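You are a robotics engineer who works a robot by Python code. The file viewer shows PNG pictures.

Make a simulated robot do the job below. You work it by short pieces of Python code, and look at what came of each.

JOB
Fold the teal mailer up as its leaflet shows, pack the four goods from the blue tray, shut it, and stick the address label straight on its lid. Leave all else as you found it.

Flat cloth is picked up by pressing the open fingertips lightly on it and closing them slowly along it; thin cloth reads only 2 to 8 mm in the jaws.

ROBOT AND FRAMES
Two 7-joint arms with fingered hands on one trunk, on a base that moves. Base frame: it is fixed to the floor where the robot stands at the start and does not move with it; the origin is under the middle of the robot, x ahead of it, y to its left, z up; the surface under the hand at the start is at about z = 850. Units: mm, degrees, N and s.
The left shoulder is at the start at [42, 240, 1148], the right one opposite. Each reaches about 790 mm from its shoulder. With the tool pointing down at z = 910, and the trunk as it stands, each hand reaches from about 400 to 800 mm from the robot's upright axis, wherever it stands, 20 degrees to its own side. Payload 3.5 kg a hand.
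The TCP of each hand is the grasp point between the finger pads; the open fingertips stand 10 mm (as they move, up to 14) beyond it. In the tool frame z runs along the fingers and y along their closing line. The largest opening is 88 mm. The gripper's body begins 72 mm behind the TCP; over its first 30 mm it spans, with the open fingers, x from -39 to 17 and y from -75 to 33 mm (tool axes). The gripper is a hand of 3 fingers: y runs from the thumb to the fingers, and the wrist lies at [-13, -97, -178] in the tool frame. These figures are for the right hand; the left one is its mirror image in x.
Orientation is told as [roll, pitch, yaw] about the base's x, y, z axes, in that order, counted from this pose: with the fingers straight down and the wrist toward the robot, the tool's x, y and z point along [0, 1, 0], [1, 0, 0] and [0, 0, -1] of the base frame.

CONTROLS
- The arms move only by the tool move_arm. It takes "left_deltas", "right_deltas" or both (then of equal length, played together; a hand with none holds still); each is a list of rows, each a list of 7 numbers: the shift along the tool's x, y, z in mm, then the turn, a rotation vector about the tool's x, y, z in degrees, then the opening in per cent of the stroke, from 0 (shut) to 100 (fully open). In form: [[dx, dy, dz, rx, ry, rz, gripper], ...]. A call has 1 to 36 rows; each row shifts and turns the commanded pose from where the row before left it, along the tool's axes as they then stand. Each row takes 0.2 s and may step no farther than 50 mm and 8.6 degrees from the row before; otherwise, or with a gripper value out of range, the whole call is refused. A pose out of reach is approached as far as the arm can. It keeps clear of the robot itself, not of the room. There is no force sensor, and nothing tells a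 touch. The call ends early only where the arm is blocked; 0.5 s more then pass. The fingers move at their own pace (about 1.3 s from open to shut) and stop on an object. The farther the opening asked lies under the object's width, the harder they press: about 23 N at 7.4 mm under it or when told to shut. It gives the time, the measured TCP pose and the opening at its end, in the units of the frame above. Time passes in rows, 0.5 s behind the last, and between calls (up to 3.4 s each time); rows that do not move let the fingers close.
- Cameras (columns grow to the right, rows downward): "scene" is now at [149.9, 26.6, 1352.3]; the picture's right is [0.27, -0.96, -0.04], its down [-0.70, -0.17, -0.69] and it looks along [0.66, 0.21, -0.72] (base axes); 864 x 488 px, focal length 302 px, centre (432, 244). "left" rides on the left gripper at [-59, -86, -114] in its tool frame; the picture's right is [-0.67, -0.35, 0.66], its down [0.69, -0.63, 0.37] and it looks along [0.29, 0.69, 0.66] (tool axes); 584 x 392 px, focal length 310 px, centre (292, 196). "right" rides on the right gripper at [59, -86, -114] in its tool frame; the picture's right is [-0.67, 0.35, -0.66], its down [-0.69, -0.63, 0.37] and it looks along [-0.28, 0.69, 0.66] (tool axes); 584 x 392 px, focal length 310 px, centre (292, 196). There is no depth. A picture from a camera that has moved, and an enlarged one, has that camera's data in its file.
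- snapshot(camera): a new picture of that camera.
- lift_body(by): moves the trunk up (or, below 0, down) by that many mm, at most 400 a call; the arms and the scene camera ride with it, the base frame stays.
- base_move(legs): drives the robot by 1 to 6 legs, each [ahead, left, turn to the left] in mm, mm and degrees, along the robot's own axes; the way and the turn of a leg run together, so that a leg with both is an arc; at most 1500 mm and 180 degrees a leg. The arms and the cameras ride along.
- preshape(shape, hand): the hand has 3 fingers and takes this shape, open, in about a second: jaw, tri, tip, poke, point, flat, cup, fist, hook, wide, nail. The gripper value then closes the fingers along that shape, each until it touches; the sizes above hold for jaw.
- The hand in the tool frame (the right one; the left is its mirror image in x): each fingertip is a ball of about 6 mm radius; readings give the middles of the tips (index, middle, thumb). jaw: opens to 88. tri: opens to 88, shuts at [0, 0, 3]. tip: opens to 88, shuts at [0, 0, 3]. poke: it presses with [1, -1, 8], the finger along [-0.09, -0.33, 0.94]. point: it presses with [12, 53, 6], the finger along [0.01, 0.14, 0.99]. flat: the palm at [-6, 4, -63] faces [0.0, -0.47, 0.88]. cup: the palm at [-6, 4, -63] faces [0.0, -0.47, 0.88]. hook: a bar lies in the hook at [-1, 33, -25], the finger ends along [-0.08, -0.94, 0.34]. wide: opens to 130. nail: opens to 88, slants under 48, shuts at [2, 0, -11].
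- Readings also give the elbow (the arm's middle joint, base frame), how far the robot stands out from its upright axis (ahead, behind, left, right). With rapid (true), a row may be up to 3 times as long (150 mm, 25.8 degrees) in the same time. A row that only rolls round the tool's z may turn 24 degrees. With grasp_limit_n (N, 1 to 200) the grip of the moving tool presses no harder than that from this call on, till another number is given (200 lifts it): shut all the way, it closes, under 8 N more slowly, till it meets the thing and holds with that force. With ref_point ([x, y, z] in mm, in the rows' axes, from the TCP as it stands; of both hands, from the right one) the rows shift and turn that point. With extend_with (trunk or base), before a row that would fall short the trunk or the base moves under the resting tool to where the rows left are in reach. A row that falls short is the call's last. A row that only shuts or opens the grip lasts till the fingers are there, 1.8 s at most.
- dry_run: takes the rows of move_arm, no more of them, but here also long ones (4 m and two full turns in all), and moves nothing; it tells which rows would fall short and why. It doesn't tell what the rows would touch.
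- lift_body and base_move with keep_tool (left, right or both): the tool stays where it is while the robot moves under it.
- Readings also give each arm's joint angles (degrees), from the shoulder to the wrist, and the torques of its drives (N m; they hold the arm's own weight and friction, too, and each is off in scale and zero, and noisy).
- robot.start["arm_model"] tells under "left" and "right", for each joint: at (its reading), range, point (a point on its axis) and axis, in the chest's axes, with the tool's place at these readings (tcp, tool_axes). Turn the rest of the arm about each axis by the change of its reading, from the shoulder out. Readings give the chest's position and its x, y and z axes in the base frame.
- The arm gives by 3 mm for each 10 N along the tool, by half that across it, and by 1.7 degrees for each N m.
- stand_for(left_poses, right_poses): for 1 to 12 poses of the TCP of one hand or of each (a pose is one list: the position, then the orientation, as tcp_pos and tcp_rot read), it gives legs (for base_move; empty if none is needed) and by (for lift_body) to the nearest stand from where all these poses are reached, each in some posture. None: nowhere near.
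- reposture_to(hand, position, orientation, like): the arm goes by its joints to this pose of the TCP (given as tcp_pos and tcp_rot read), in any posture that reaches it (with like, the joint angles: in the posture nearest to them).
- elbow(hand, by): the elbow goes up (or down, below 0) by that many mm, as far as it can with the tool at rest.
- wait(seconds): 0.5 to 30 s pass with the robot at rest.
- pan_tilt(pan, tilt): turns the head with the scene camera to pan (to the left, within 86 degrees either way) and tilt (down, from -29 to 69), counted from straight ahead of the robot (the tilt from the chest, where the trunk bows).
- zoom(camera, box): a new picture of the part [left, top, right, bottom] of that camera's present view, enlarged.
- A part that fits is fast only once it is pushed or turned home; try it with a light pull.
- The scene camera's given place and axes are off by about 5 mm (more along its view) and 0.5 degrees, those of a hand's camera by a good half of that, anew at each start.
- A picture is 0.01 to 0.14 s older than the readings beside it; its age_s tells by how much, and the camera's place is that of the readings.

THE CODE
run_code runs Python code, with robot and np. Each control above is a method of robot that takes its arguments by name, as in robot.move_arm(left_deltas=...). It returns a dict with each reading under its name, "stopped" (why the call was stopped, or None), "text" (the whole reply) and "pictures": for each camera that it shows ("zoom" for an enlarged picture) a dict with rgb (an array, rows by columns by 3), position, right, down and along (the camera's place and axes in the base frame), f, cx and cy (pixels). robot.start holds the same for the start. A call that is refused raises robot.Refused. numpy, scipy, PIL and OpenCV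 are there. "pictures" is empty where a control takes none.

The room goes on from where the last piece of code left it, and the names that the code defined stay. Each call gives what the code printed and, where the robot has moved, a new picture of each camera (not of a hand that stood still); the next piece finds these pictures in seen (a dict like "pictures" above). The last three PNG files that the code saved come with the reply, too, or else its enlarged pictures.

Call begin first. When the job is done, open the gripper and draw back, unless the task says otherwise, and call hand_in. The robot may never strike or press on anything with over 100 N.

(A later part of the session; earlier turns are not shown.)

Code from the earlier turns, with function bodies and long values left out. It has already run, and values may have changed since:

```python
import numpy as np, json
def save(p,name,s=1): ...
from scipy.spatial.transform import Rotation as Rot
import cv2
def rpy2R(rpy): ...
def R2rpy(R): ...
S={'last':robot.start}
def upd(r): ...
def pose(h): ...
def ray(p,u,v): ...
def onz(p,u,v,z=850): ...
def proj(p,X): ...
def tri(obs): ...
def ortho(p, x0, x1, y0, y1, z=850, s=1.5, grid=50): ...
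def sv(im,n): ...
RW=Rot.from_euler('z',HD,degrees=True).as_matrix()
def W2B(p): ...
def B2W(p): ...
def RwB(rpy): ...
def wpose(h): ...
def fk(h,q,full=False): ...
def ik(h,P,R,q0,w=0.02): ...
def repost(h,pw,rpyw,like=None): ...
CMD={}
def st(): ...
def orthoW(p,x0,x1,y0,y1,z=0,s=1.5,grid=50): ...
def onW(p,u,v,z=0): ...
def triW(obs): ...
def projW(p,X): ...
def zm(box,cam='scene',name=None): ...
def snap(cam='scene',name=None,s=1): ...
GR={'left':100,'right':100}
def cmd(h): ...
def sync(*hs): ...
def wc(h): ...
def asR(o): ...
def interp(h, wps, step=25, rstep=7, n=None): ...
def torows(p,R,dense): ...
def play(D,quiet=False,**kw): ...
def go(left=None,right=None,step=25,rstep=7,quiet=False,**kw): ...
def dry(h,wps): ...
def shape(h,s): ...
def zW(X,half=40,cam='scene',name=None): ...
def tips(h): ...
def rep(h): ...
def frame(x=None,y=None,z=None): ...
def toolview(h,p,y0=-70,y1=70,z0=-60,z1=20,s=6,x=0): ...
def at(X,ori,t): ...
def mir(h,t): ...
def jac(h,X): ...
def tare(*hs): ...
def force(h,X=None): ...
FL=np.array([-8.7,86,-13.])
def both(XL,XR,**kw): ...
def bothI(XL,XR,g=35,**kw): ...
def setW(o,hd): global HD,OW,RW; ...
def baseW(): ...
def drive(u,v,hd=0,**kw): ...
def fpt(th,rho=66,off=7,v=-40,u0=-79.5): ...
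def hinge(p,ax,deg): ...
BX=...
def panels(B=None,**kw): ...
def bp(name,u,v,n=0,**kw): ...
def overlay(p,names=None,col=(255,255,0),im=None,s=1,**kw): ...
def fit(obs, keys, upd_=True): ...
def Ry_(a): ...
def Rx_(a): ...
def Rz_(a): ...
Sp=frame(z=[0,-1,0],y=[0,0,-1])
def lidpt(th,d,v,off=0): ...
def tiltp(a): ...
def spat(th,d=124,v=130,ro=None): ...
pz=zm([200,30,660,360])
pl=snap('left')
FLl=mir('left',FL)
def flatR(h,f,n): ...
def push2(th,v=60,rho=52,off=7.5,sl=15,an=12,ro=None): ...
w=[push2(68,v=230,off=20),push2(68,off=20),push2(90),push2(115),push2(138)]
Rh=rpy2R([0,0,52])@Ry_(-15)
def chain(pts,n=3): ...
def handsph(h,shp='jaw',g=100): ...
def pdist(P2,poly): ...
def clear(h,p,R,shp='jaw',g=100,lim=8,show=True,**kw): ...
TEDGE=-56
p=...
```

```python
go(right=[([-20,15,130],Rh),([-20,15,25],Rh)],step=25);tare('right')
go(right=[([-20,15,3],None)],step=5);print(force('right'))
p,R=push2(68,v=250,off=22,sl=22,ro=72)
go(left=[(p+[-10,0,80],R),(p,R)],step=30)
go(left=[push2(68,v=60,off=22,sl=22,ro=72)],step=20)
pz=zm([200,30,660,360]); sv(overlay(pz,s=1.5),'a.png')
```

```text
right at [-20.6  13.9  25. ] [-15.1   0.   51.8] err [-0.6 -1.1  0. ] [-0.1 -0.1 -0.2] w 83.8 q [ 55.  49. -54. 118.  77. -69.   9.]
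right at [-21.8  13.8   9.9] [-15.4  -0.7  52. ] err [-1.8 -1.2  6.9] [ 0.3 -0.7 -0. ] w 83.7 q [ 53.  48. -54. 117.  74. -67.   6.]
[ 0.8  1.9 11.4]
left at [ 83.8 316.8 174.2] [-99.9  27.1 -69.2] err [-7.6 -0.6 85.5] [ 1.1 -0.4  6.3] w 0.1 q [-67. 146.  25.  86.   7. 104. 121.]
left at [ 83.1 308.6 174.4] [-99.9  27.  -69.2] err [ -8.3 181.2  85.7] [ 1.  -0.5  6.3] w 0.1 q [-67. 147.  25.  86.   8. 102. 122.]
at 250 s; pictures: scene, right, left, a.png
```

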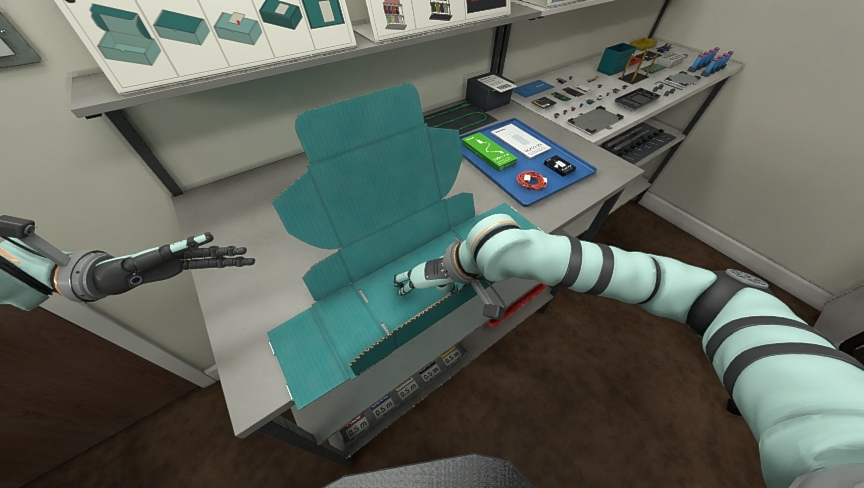

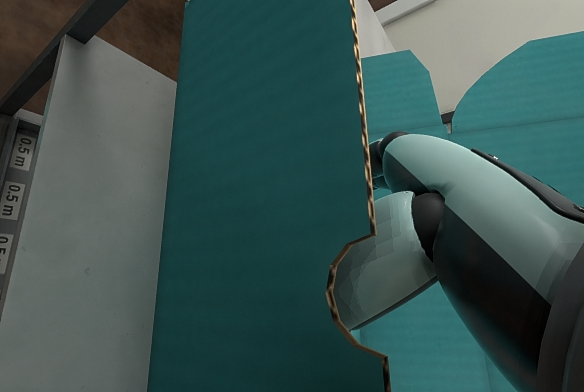

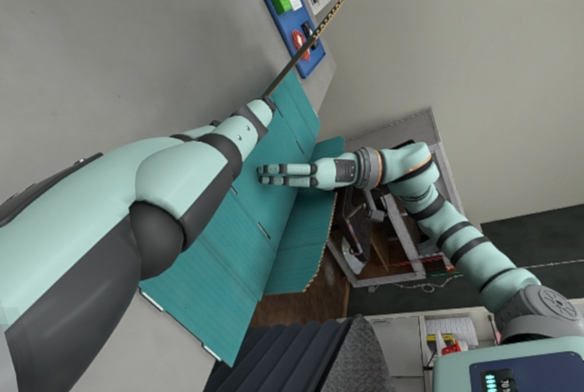

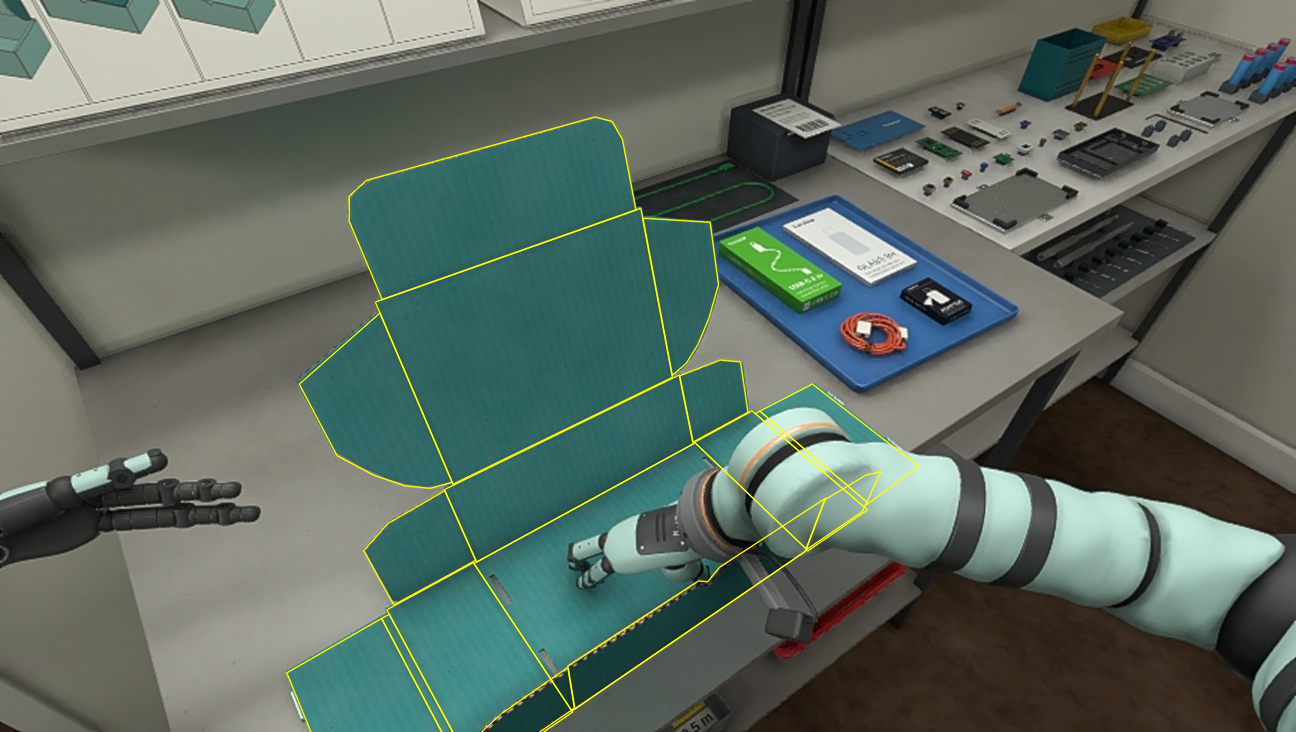

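```python
print(S['last']['text'][:600])
print([l for l in S['last']['text'].split('\n') if 'short' in l or 'reach' in l])
class Short(Exception): pass
def play(D,quiet=False,tol=12,**kw):
    n=max(len(v) for v in D.values())
    for h in D: D[h]=D[h]+[D[h][-1]]*(n-len(D[h]))
    for i in range(0,n,36):
        a={h+'_deltas':torows(*wc(h),D[h][i:i+36]) for h in D}
        r=upd(robot.move_arm(**a,**kw)); bad=bool(r['stopped'])
        extra=[l for l in r['text'].split('\n') if ':' not in l or 'short' in l or 'reach' in l or 'block' in l]
        if extra: print('NOTE',extra)
        for h in D:
            p,R,g=D[h][i:i+36][-1];CMD[h]=(W2B(p),RW@R);GR[h]=g
            pm,Rm=pose(h);e=B2W(pm)-p;er=Rot.from_matrix(RW.T@Rm@R.T).as_rotvec(degrees=True)
            if np.linalg.norm(e)>tol or np.linalg.norm(er)>5: bad=True
            if not quiet or bad: print(h,'at',B2W(pm),R2rpy(RW.T@Rm),'err',e,er,'w',r[h+'_width'],'q',np.array(r[h+'_joint angles']).round(0))
        if bad:
            for h in D: sync(h)
            raise Short(str(r['stopped']))
    return r
def ikW(h,p,R,q0,w=0.02): return ik(h,W2B(p),RW@asR(R),np.array(q0,float),w)
p,R=push2(68,v=250,off=22,sl=22,ro=72)
for q0 in ([40,60,-30,90,100,-50,100],[30,50,-20,90,30,-30,100],[0,50,20,90,60,30,30],[20,40,0,90,0,50,100]):
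    q=np.array(q0,float);out=[]
    for pp,RR in [(p+[-10,0,80],R),(p,R),push2(68,off=22,sl=22,ro=72),push2(90,sl=22),push2(115,sl=20),push2(138,sl=20,ro=125)]:
        q,e=ikW('left',pp,RR,q);print(q.round(0),round(e,1),B2W(fk('left',q,True)[2][3]).round(0))
    print()
```

```text
time: 249.6
left_tcp_pos: [289.4, 882.3, 1024.4]
left_tcp_rot: [-99.9, 27.0, -58.6]
left_width: 0.1
left_shape: flat
left_fingertips: [[-9.9, 79.7, -20.1], [9.8, 88.8, -16.2], [-34.1, 48.1, -38.8]]
left_joint angles: [-67.0, 146.9, 25.2, 85.9, 8.3, 102.4, 121.7]
left_joint torques: [8.68, -0.36, 3.29, -1.31, 0.41, 0.55, -0.11]
left_elbow: [196.9, 1100.1, 1250.7]
left hand out of reach, approached as far as the arm can: row 1 (row 1: joint 1, 2 at its end (1 is at the shoulder); short by 10.0 mm and 0.0 degrees)
right_tcp_pos: [240.9, 572.8, 860.4]
right_tcp_rot: [-15.5, -0.3, 62.5]
right_width
['left hand out of reach, approached as far as the arm can: row 1 (row 1: joint 1, 2 at its end (1 is at the shoulder); short by 10.0 mm and 0.0 degrees)']
[  22.   39.   12.   93.  164. -124.   92.] 19.3 [-45. 574.  83.]
[  23.   36.    8.   79.  164. -132.   83.] 11.8 [-49. 558.  72.]
[  42.   17.    2.   64.  141. -121.   76.] 0.0 [-17. 415.  77.]
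[  35.   15.    2.   86.  128. -119.   74.] 0.0 [-49. 427.  51.]
[  28.    9.    2.  104.  110. -119.   62.] 0.0 [-91. 425.  27.]
[  23.    5.    1.  111.  100. -119.   55.] 0.0 [-123.  423.   14.]

[ 49.  82. -60.  89. -35.  95. 158.] 0.0 [ 20. 638. 277.]
[ 46.  72. -64.  77. -41.  99. 149.] 0.0 [ 29. 612. 229.]
[ 60.  48. -66.  65. -40.  82. 166.] 0.0 [ 64. 483. 191.]
[ 60.  57. -65.  88. -44.  60. 172.] 0.0 [ 64. 524. 214.]
[ 69.  64. -80. 106. -46.  32. 172.] 0.0 [ 71. 539. 262.]
[ 79.  65. -96. 113. -42.  14. 172.] 0.0 [ 79. 526. 297.]

[ 44.  80. -52.  89. -38.  95. 161.] 0.0 [ 16. 641. 263.]
[ 43.  70. -57.  77. -45. 100. 152.] 0.0 [ 24. 615. 217.]
[ 58.  46. -60.  65. -45.  84. 168.] 0.0 [ 59. 484. 179.]
[ 60.  57. -65.  88. -44.  60. 172.] 0.0 [ 64. 524. 214.]
[ 69.  64. -80. 106. -46.  32. 172.] 0.0 [ 71. 539. 262.]
[ 79.  65. -96. 113. -42.  14. 172.] 0.0 [ 79. 526. 297.]

[ 37.  77. -41.  89. -45.  97. 166.] 0.0 [  9. 643. 241.]
[ 37.  68. -47.  76. -52. 102. 155.] 0.0 [ 15. 617. 198.]
[ 54.  44. -51.  65. -54.  86. 172.] 0.0 [ 50. 484. 162.]
[ 60.  57. -65.  88. -44.  60. 172.] 0.0 [ 64. 524. 214.]
[ 69.  64. -80. 106. -46.  32. 172.] 0.0 [ 71. 539. 262.]
[ 79.  65. -96. 113. -42.  14. 172.] 0.0 [ 79. 526. 297.]
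at 250 s; pictures: none, as the robot has not moved
```

```python
sync('left')
q=np.array([50,80,-60,90,-35,95,158.])
path=[(p+[-10,0,80],R),(p,R),push2(68,off=22,sl=22,ro=72),push2(90,sl=22,ro=80),push2(115,sl=22,ro=88),push2(138,sl=22,ro=95)]
for (pp,RR),th in zip(path,(68,68,68,90,115,138)):
    q,e=ikW('left',pp,RR,q);print(q.round(0),round(e,1),B2W(fk('left',q,True)[2][3]).round(0),end=' ');clear('left',pp,RR,'flat',b=th,lid=0 if th<120 else -18)
r=repost('left',p+[-10,20,100],R2rpy(R),[55,85,-70,92,-28,92,152]);sync('left');st()
print(dry('left',path))
```

```text
[ 49.  82. -60.  89. -35.  95. 158.] 0.0 [ 20. 638. 277.] {}
[ 47.  72. -64.  77. -41.  99. 149.] 0.0 [ 29. 612. 229.] {}
[ 60.  48. -66.  65. -39.  82. 166.] 0.0 [ 64. 483. 191.] {}
[ 59.  54. -65.  82. -40.  67. 171.] 0.0 [ 63. 515. 203.] {'index-b': 8, 'middle-b': 1}
[ 61.  58. -69.  92. -39.  55. 172.] 0.0 [ 65. 529. 221.] {'middle-b': 1}
[ 62.  60. -74.  99. -38.  45. 172.] 0.0 [ 66. 535. 232.] {'middle-b': 1}
left W [ 81.3 338.2 188.4] [-100.7   26.2  -76. ] w 0.1 flat q [ 54.  88. -67.  92. -31.  97. 155.] elb [ 15. 646. 307.]
right W [-19.6  14.6   8.9] [-15.6  -0.2  51.9] w 79.5 jaw q [ 53.  48. -54. 117.  74. -68.   7.] elb [-335. -216.  166.]
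t 255.3 stopped None chest [-375.4  267.7  300.6]
every row is in reach
left fingertips at the last pose, as now bent (base frame): [[303.0, 631.0, 913.0], [304.0, 630.0, 890.0], [302.0, 657.0, 949.0]]
at 256 s; pictures: scene, left
```

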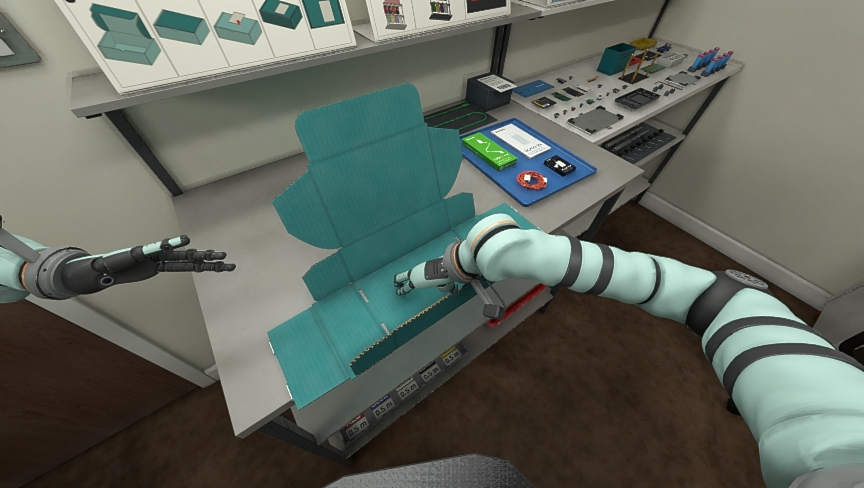

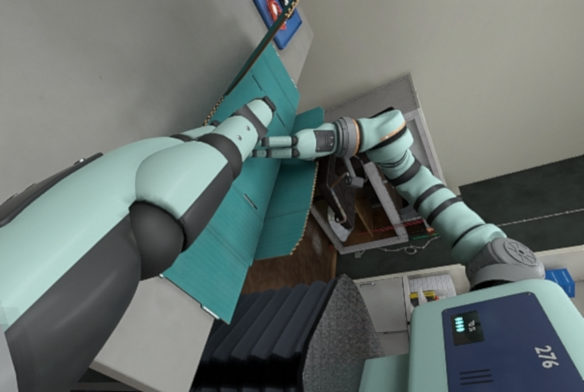

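```python
go(right=[([-20,15,0],None)],step=5);print(force('right'),S['last']['right_fingertips'])
go(left=path[:2],step=30);go(left=[path[2]],step=20)
def p2(th): return push2(th,sl=22,ro=np.interp(th,[68,90,115,138],[72,80,88,95]))
tare('left')
go(left=[p2(a) for a in np.arange(66,101,4)],step=8);print(force('left',tips('left')[1]),force('right'))
pz=zm([200,30,660,360]); sv(overlay(pz,s=1.5,b=100),'a.png')
```

```text
right at [-20.   15.    8.6] [-15.6  -0.2  51.8] err [ 0.  -0.   8.6] [-0.2 -0.6 -0.2] w 79.1 q [ 53.  47. -54. 117.  74. -68.   7.]
[ 1.3  0.7 17.1] [[4.4, 51.2, 2.5], [-10.3, 49.7, 3.0], [-0.2, -49.6, 1.2]]
left at [ 89.9 318.6  89.9] [-100.8   26.2  -76. ] err [-1.4  1.2  1.2] [ 0.   0.1 -0.1] w 0.1 q [ 52.  74. -73.  78. -35.  97. 146.]
left at [ 93.9 128.3  90.8] [-100.7   26.1  -75.6] err [2.5 0.9 2.1] [-0.1 -0.   0.2] w 0.1 q [ 64.  50. -74.  66. -32.  81. 163.]
left at [ 45.3 126.1  95.5] [-89.4  23.1 -70.8] err [ 1.9 -1.3  0.2] [-0.  -0.2  0.3] w 0.1 q [ 67.  58. -78.  87. -27.  60. 165.]
[2.  0.  0.4] [ 1.  -0.5 20.5]
at 267 s; pictures: scene, left, a.png
```

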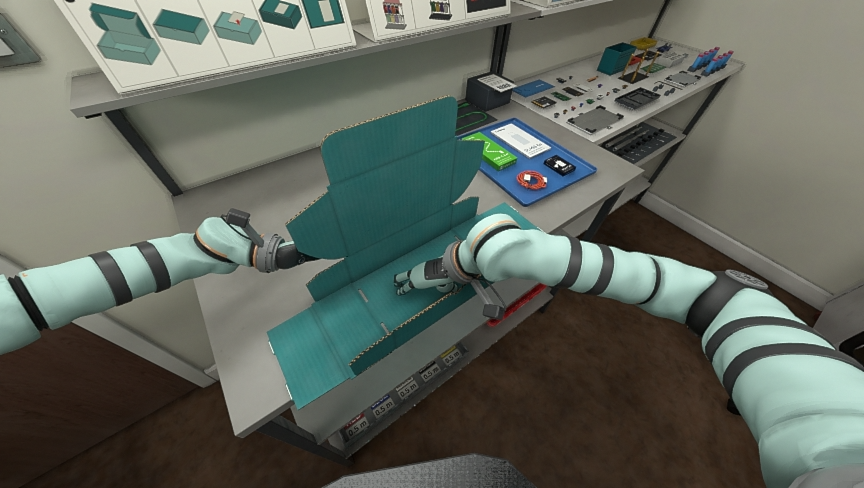

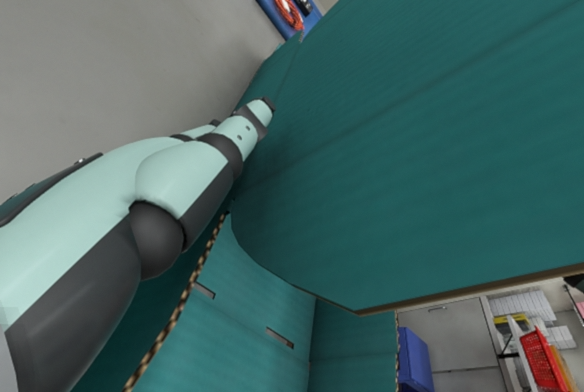

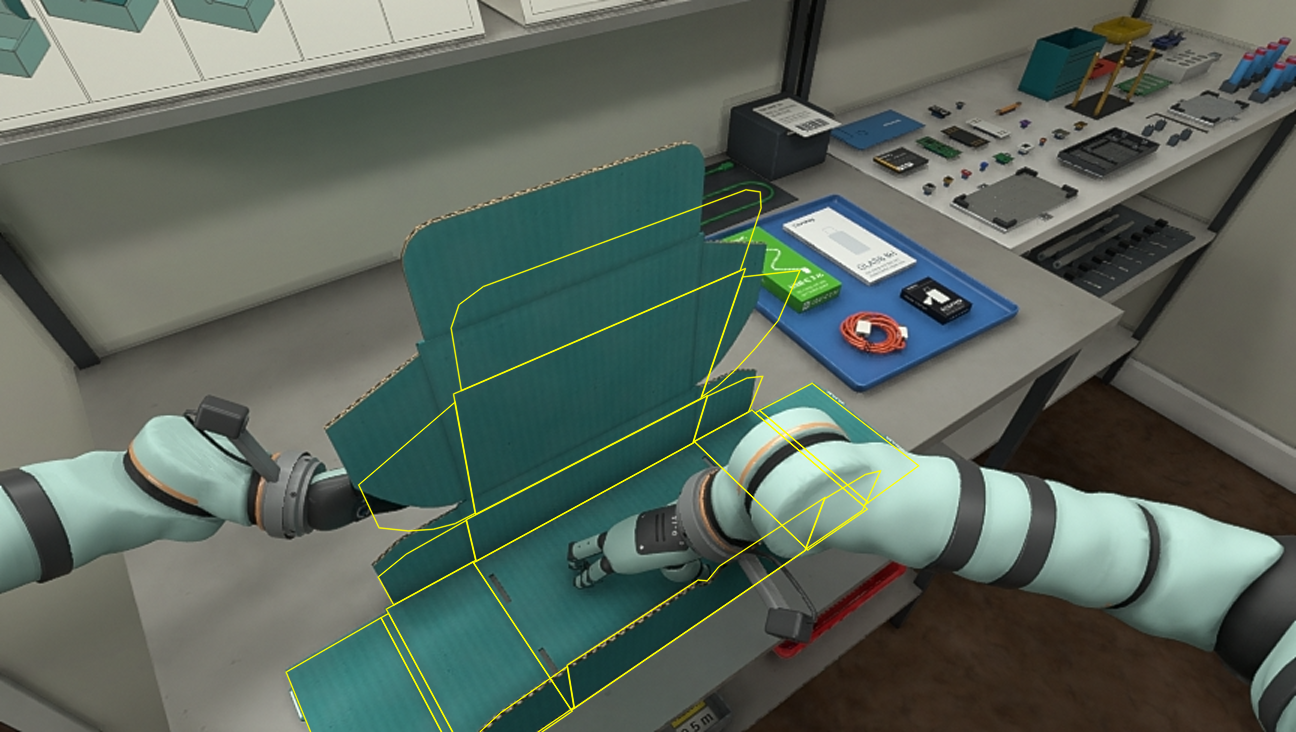

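```python
print(S['last']['left_fingertips'],tips('left'))
def p2(th): return push2(th,rho=np.interp(th,[98,120],[52,56]),sl=22,ro=np.interp(th,[68,90,115,150],[72,80,92,110]))
go(left=[p2(a) for a in np.arange(102,131,4)],step=8);print(force('left',tips('left')[1]),force('right'),S['last']['left_fingertips'],tips('left'))
pz=zm([200,60,660,390]); sv(overlay(pz,s=1.5,b=118),'a.png');pl=snap('left');sv(overlay(pl,s=2,b=118),'b.png')
```

```text
[[-8.7, 81.1, -21.3], [8.0, 89.4, -18.5], [-34.1, 48.1, -38.8]] [[ 91.   59.4  71.9]
 [ 88.9  57.5  53.2]
 [100.6  84.2 108.4]]
left at [  5.  127.8  79.3] [-72.5  16.4 -64.6] err [2.7 0.4 1.5] [-0.3 -0.3  0.7] w 0.1 q [ 77.  64. -92. 103. -18.  37. 158.]
[ 4.6 -2.2  1.1] [ 1.  0. 21.] [[-10.7, 80.4, -20.9], [9.6, 89.7, -17.1], [-34.1, 48.1, -38.8]] [[ 55.2  61.1  72.4]
 [ 58.8  59.3  50.1]
 [ 54.3  86.3 108.1]]
at 272 s; pictures: scene, left, a.png, b.png
```

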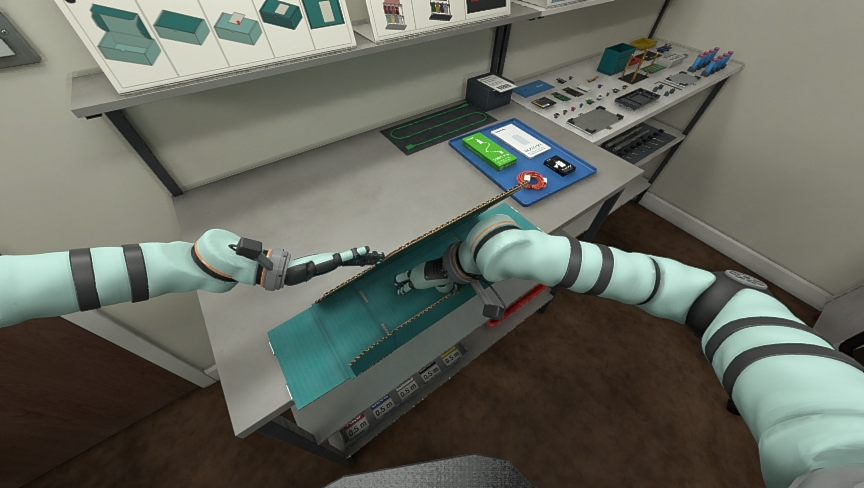

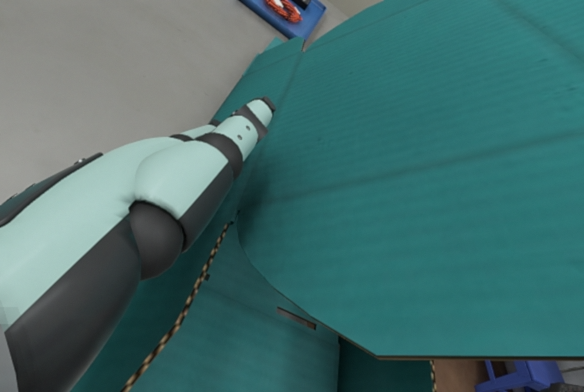

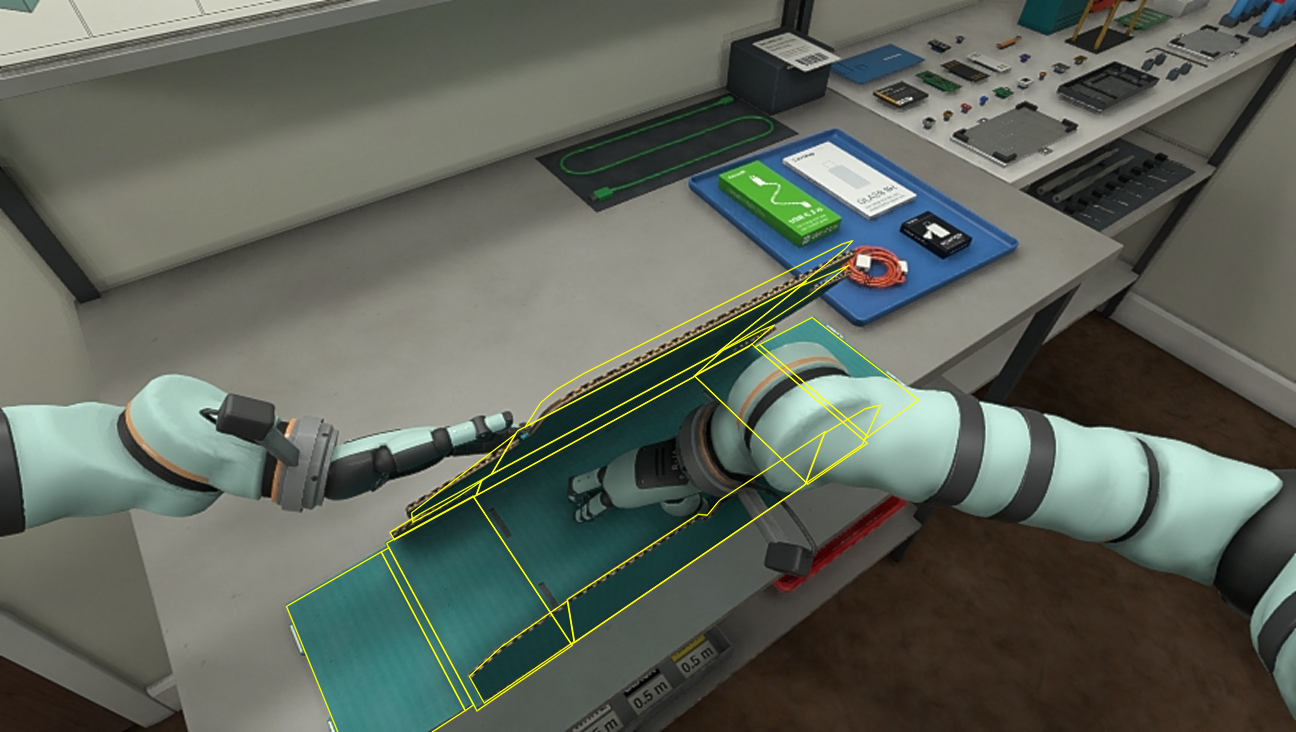

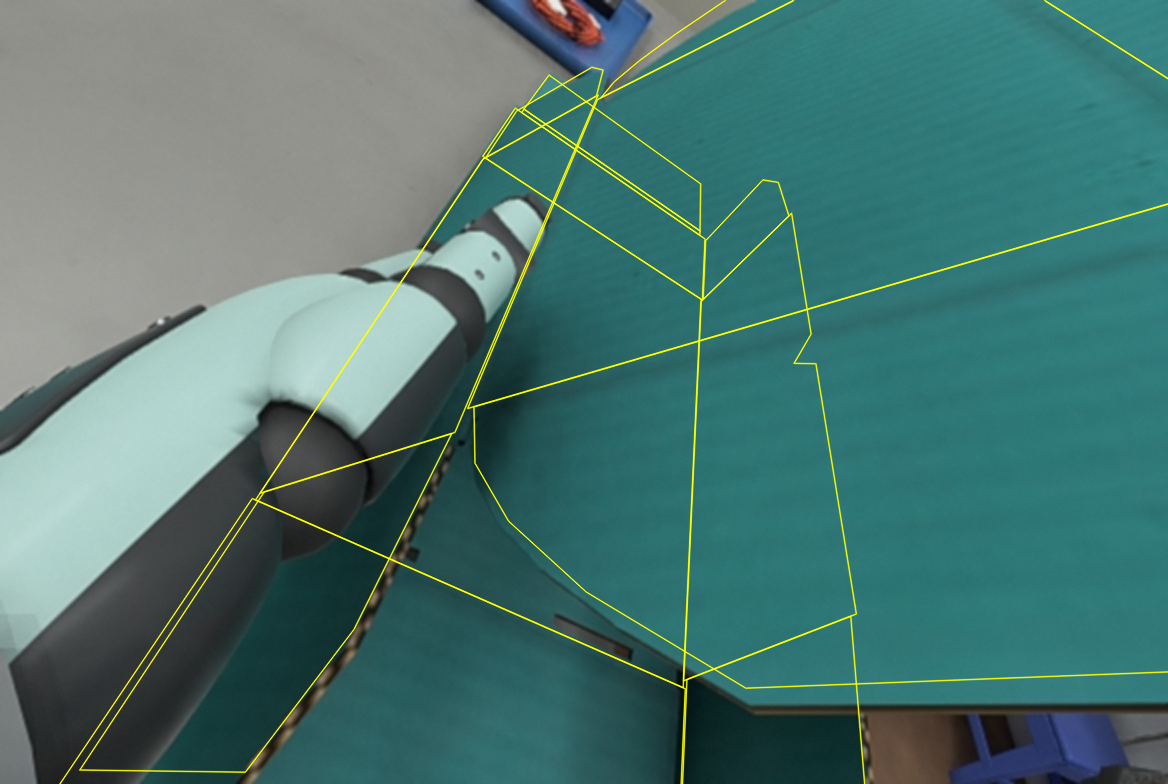

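```python
go(left=[p2(a) for a in np.arange(134,151,4)],step=8);print(force('left',tips('left')[1]),force('right'),S['last']['left_fingertips'],tips('left'))
pz=zm([200,60,660,390]); sv(overlay(pz,s=1.5,b=135,lid=-12),'a.png');pl=snap('left');sv(overlay(pl,s=2,b=135,lid=-12),'b.png')
```

```text
left at [-12.5 128.9  58.8] [-63.1  11.  -62. ] err [4.1 1.5 3.2] [-1.1 -0.6  0.9] w 0.1 q [ 82.  64. -99. 110. -12.  22. 152.]
[4.7 2.4 9. ] [ 1.1 -0.  21.5] [[-10.7, 80.4, -20.9], [6.8, 92.7, -21.9], [-34.1, 48.1, -38.8]] [[38.4 62.5 62.1]
 [50.5 58.5 44.9]
 [30.9 88.2 96.7]]
at 277 s; pictures: scene, left, a.png, b.png
```

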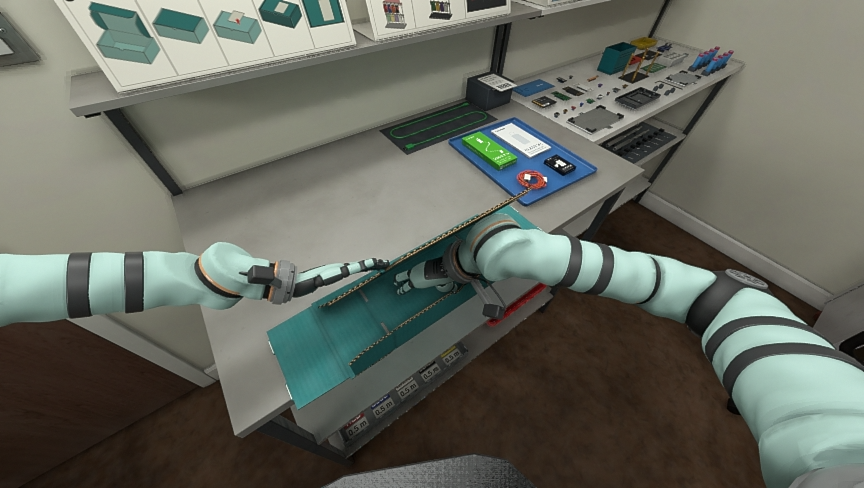

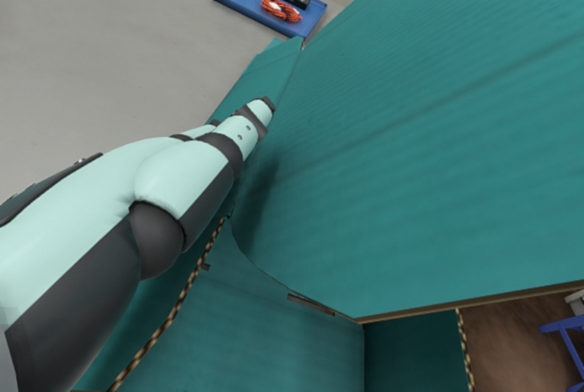

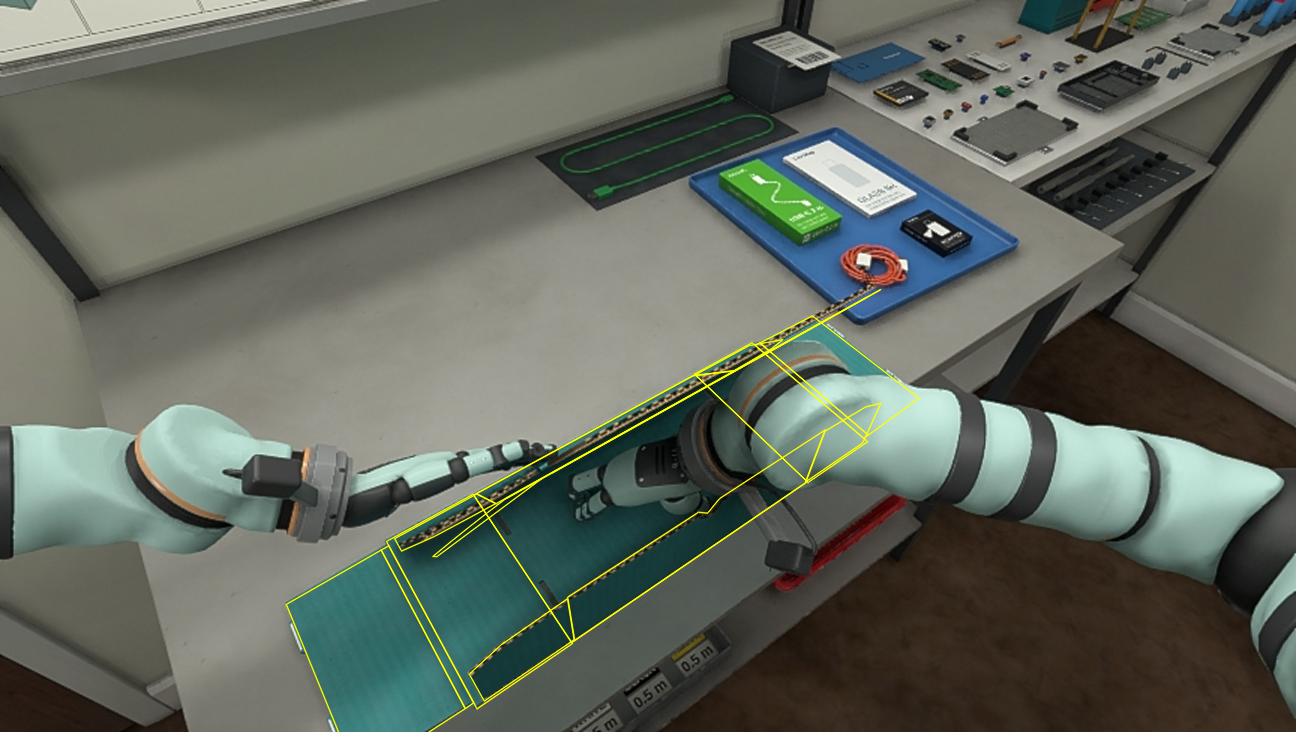

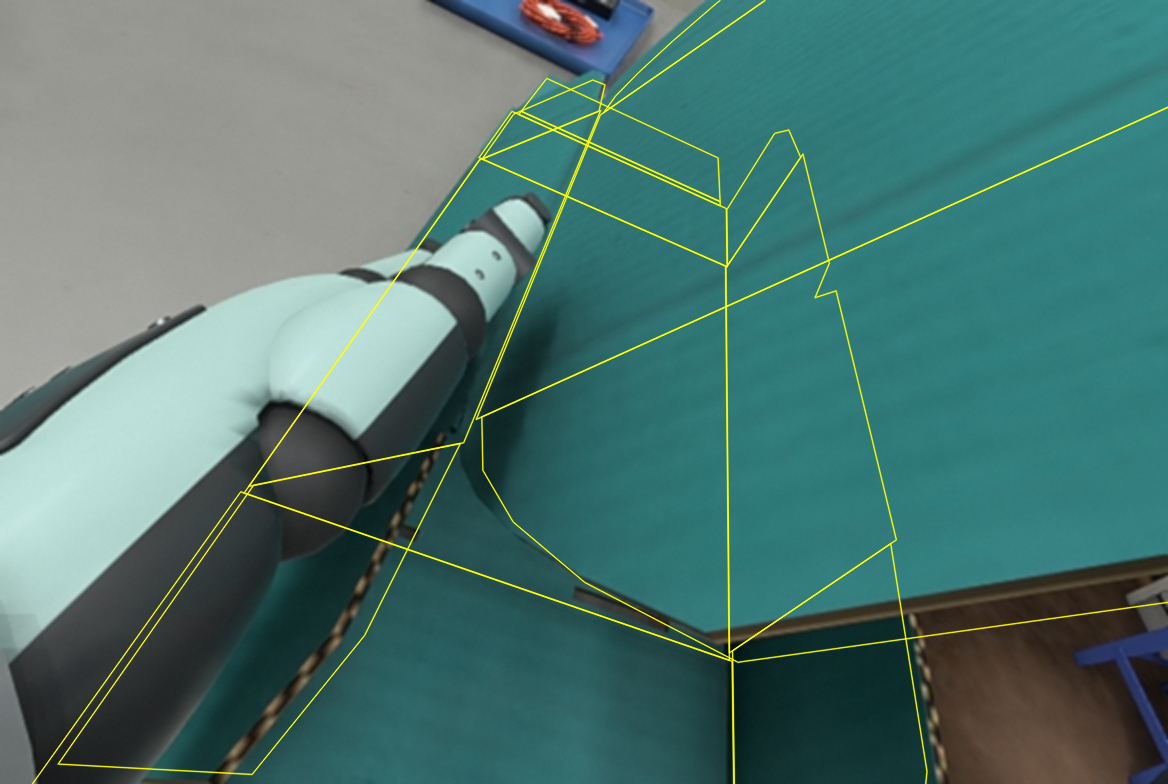

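```python
def p2(th): return push2(th,rho=np.interp(th,[98,120],[52,56]),sl=22,ro=np.interp(th,[68,90,115,150,165],[72,80,92,110,120]))
go(left=[p2(a) for a in (153,156,159,161)],step=8);print(force('left',tips('left')[1]),force('right'),S['last']['left_fingertips'],tips('left'))
pl=snap('left');sv(overlay(pl,s=2,b=136,lid=-15),'b.png')
go(left=[p2(a) for a in np.arange(155,76,-7)],step=12)
pz=zm([200,30,660,360]); sv(overlay(pz,s=1.5,b=90,lid=0),'a.png');pl=snap('left');sv(overlay(pl,s=2,b=90,lid=0),'c.png')
```

```text
left at [-18.  126.   45.4] [-55.8   6.1 -60. ] err [ 6.5 -1.4  5.8] [-2.1 -1.9  1.6] w 0.1 q [  82.   64. -101.  114.  -14.   11.  152.]
[ 9.6 -2.1 13. ] [ 2.4 -0.3 18.6] [[-10.7, 80.4, -20.9], [7.4, 91.7, -20.2], [-34.1, 48.1, -38.8]] [[32.8 60.5 57.3]
 [45.9 57.  40.9]
 [19.7 86.4 90. ]]
left at [ 67.7 127.   96.1] [-96.7  25.  -74.3] err [ 1.1 -0.4 -0.1] [-0.2 -0.2 -0.2] w 0.1 q [ 78.  55. -97.  78.  -9.  71. 151.]
at 286 s; pictures: scene, left, b.png, a.png, c.png
```

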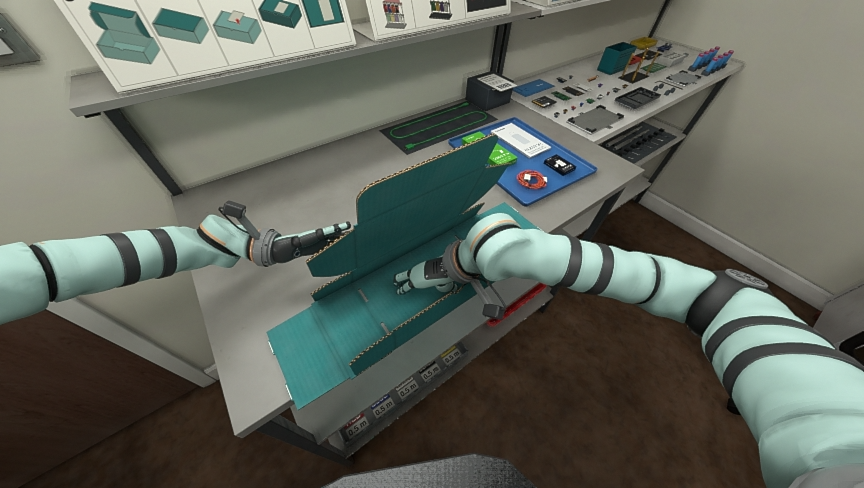

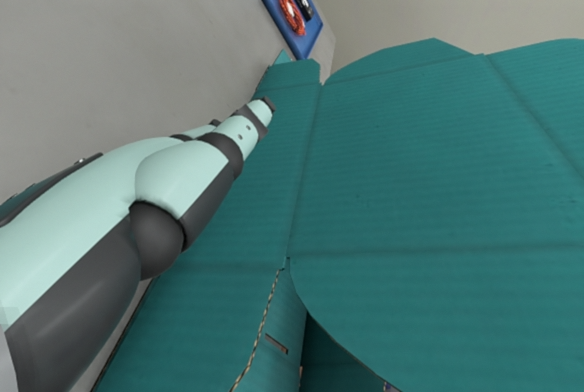

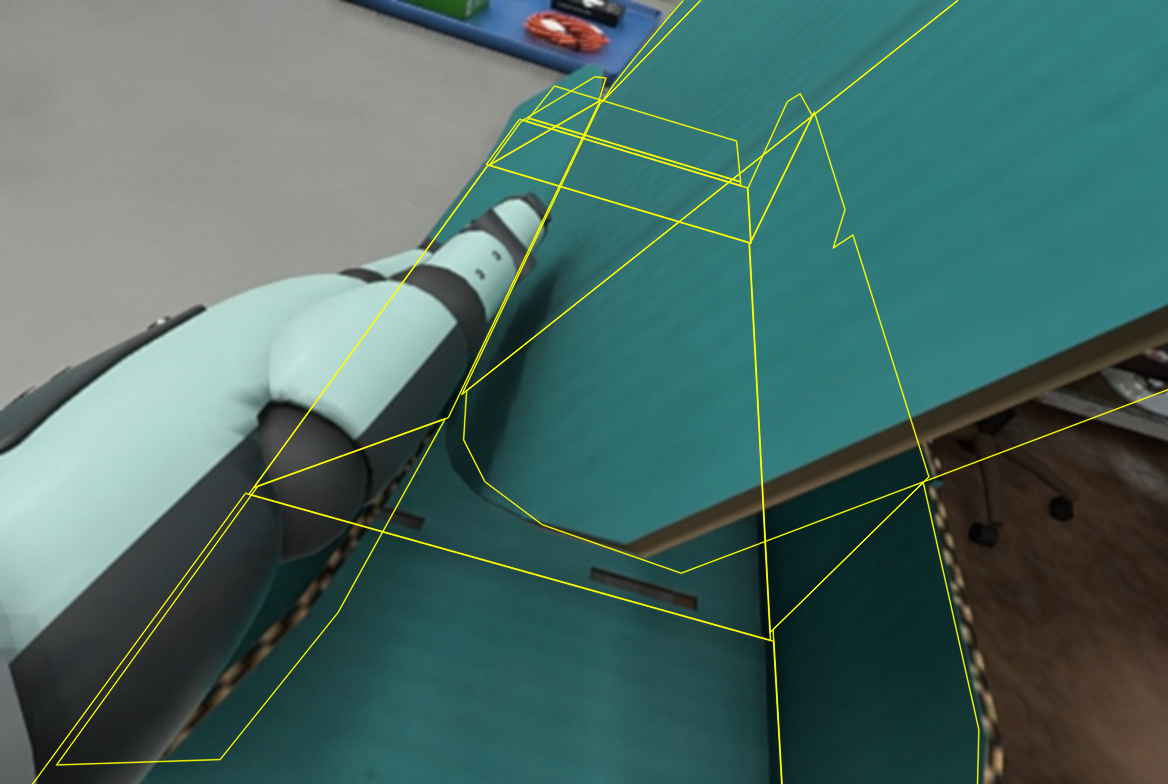

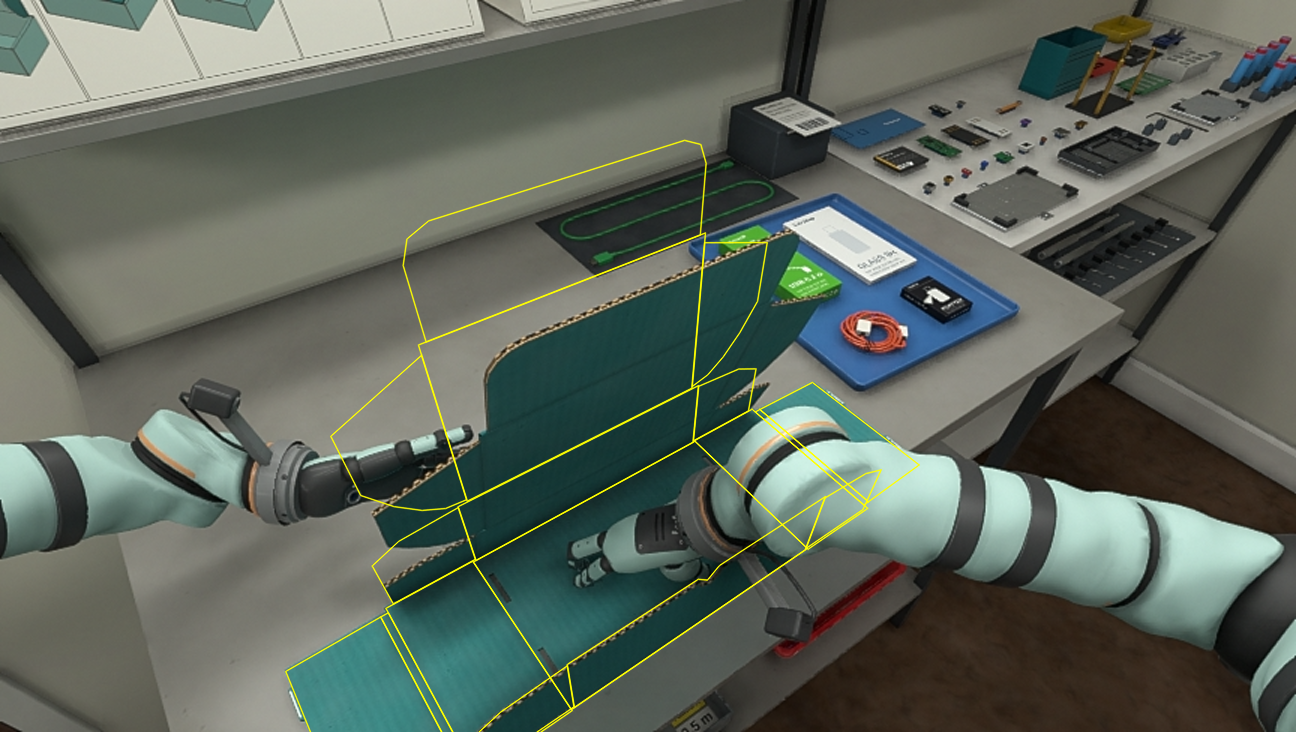

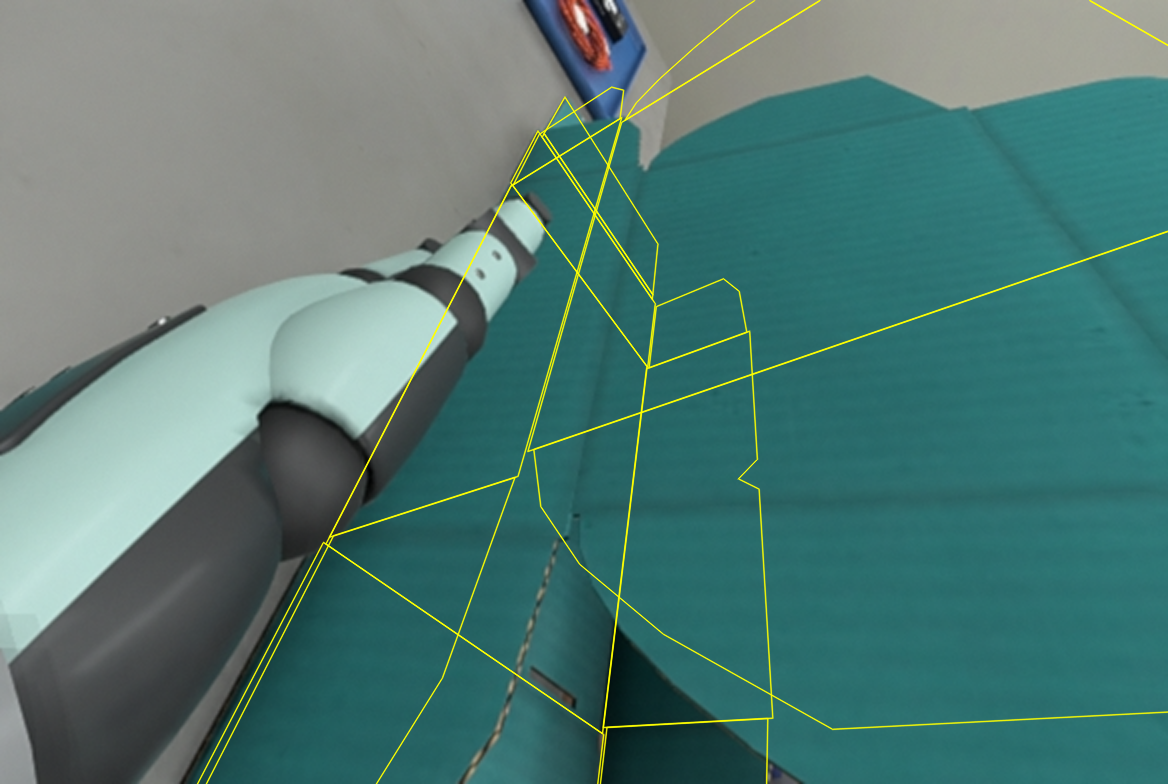

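```python
p,R=wc('left');go(left=[(p+[0,90,20],None),(p+[0,190,60],None)],step=25)
shape('left','jaw')
pz=zm([200,30,660,360]); sv(overlay(pz,s=1.5,b=110,lid=0),'a.png')
TP=np.array([0,-33,0.])
def fork(th,d=130,v=122,ro=80,cp=TP):
    R=Ry_(-ro)@Sp; return (at(lidpt(th,d,v),R,cp),R)
w=[fork(125,v=240,ro=85),fork(125,ro=85),fork(90,ro=80),fork(60,ro=65)]
print(dry('left',w))
q=S['last']['left_joint angles']
for (pp,RR),th in zip(w,(110,110,90,60)):
    q,e=ikW('left',pp,RR,q);print(q.round(0),round(e,1),B2W(fk('left',q,True)[2][3]).round(0),end=' ');clear('left',pp,RR,'jaw',75,b=th,lid=0)
```

```text
left at [ 67.1 317.4 155.3] [-96.6  25.  -74. ] err [ 0.5 -0.  -0.9] [-0.2 -0.3  0.1] w 0.1 q [  77.   86. -101.   94.  -20.   89.  142.]
every row is in reach
left fingertips at the last pose, as now bent (base frame): [[460.0, 722.0, 934.0], [456.0, 720.0, 921.0], [370.0, 706.0, 972.0]]
[  75.   77. -125.  139.   90.   90.   17.] 0.0 [ 50. 594. 300.] {}
[  80.   55. -114.  131.  109.   96.    7.] 0.0 [ 83. 484. 269.] {'thumb-dl': 7}
[  87.   63. -115.  124.  121.   76.   27.] 0.0 [ 82. 507. 317.] {'thumb-lid': 1, 'thumb-dl': -7}
[  88.   64. -113.  112.  130.   52.   51.] 0.0 [ 81. 513. 321.] {'thumb-lid': 1, 'thumb-dl': -7}
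at 292 s; pictures: scene, left, a.png
```

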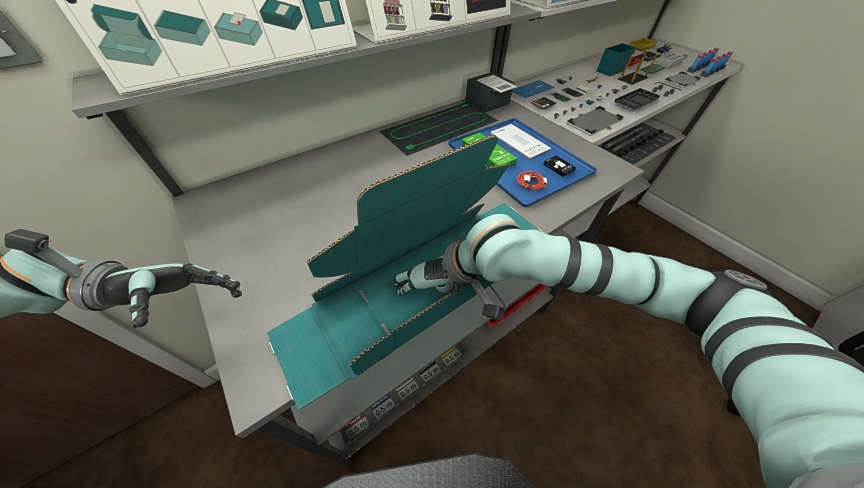

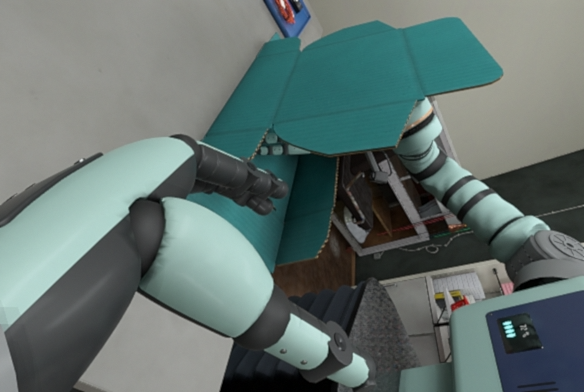

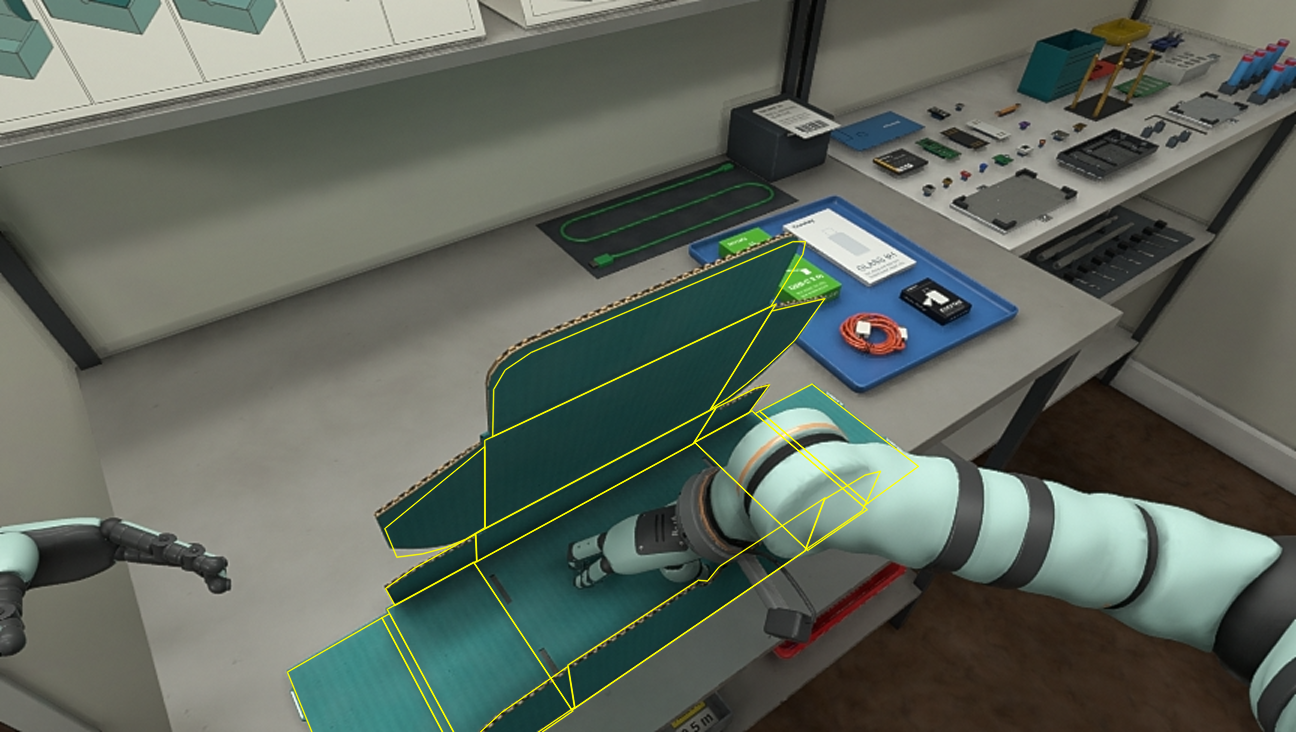

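```python
BX.update(b=109.5,lid=-0.5,dl=3)
def fork(th,d=130,v=118,ro=80,cp=TP):
    R=Ry_(-ro)@Rx_(12)@Sp; return (at(lidpt(th,d,v),R,cp),R)
w=[fork(122,v=250,ro=85),fork(122,ro=85),fork(90,ro=80),fork(70,ro=68)]
for (pp,RR),th in zip(w,(110,110,90,70)): clear('left',pp,RR,'jaw',75,b=th)
print(dry('left',w))
go(left=[w[0]+(75,)],step=20,rstep=5)
print(dry('left',w[1:]))
```

```text
{}
{}
{'thumb-lid': -2, 'thumb-dl': -12}
{'thumb-lid': -2, 'thumb-dl': -12}
every row is in reach
left fingertips at the last pose, as now bent (base frame): [[438.0, 731.0, 948.0], [434.0, 730.0, 935.0], [352.0, 695.0, 981.0]]
left at [ 44.1 255.1 110.4] [-89.2   4.8  11.9] err [ 0.8 -1.8  2. ] [-0.2 -0.1 -0.1] w 65.5 q [  88.   65. -142.  145.   84.  126.   -0.]
every row is in reach
left fingertips at the last pose, as now bent (base frame): [[430.0, 726.0, 952.0], [425.0, 724.0, 939.0], [360.0, 698.0, 977.0]]
at 300 s; pictures: scene, left
```

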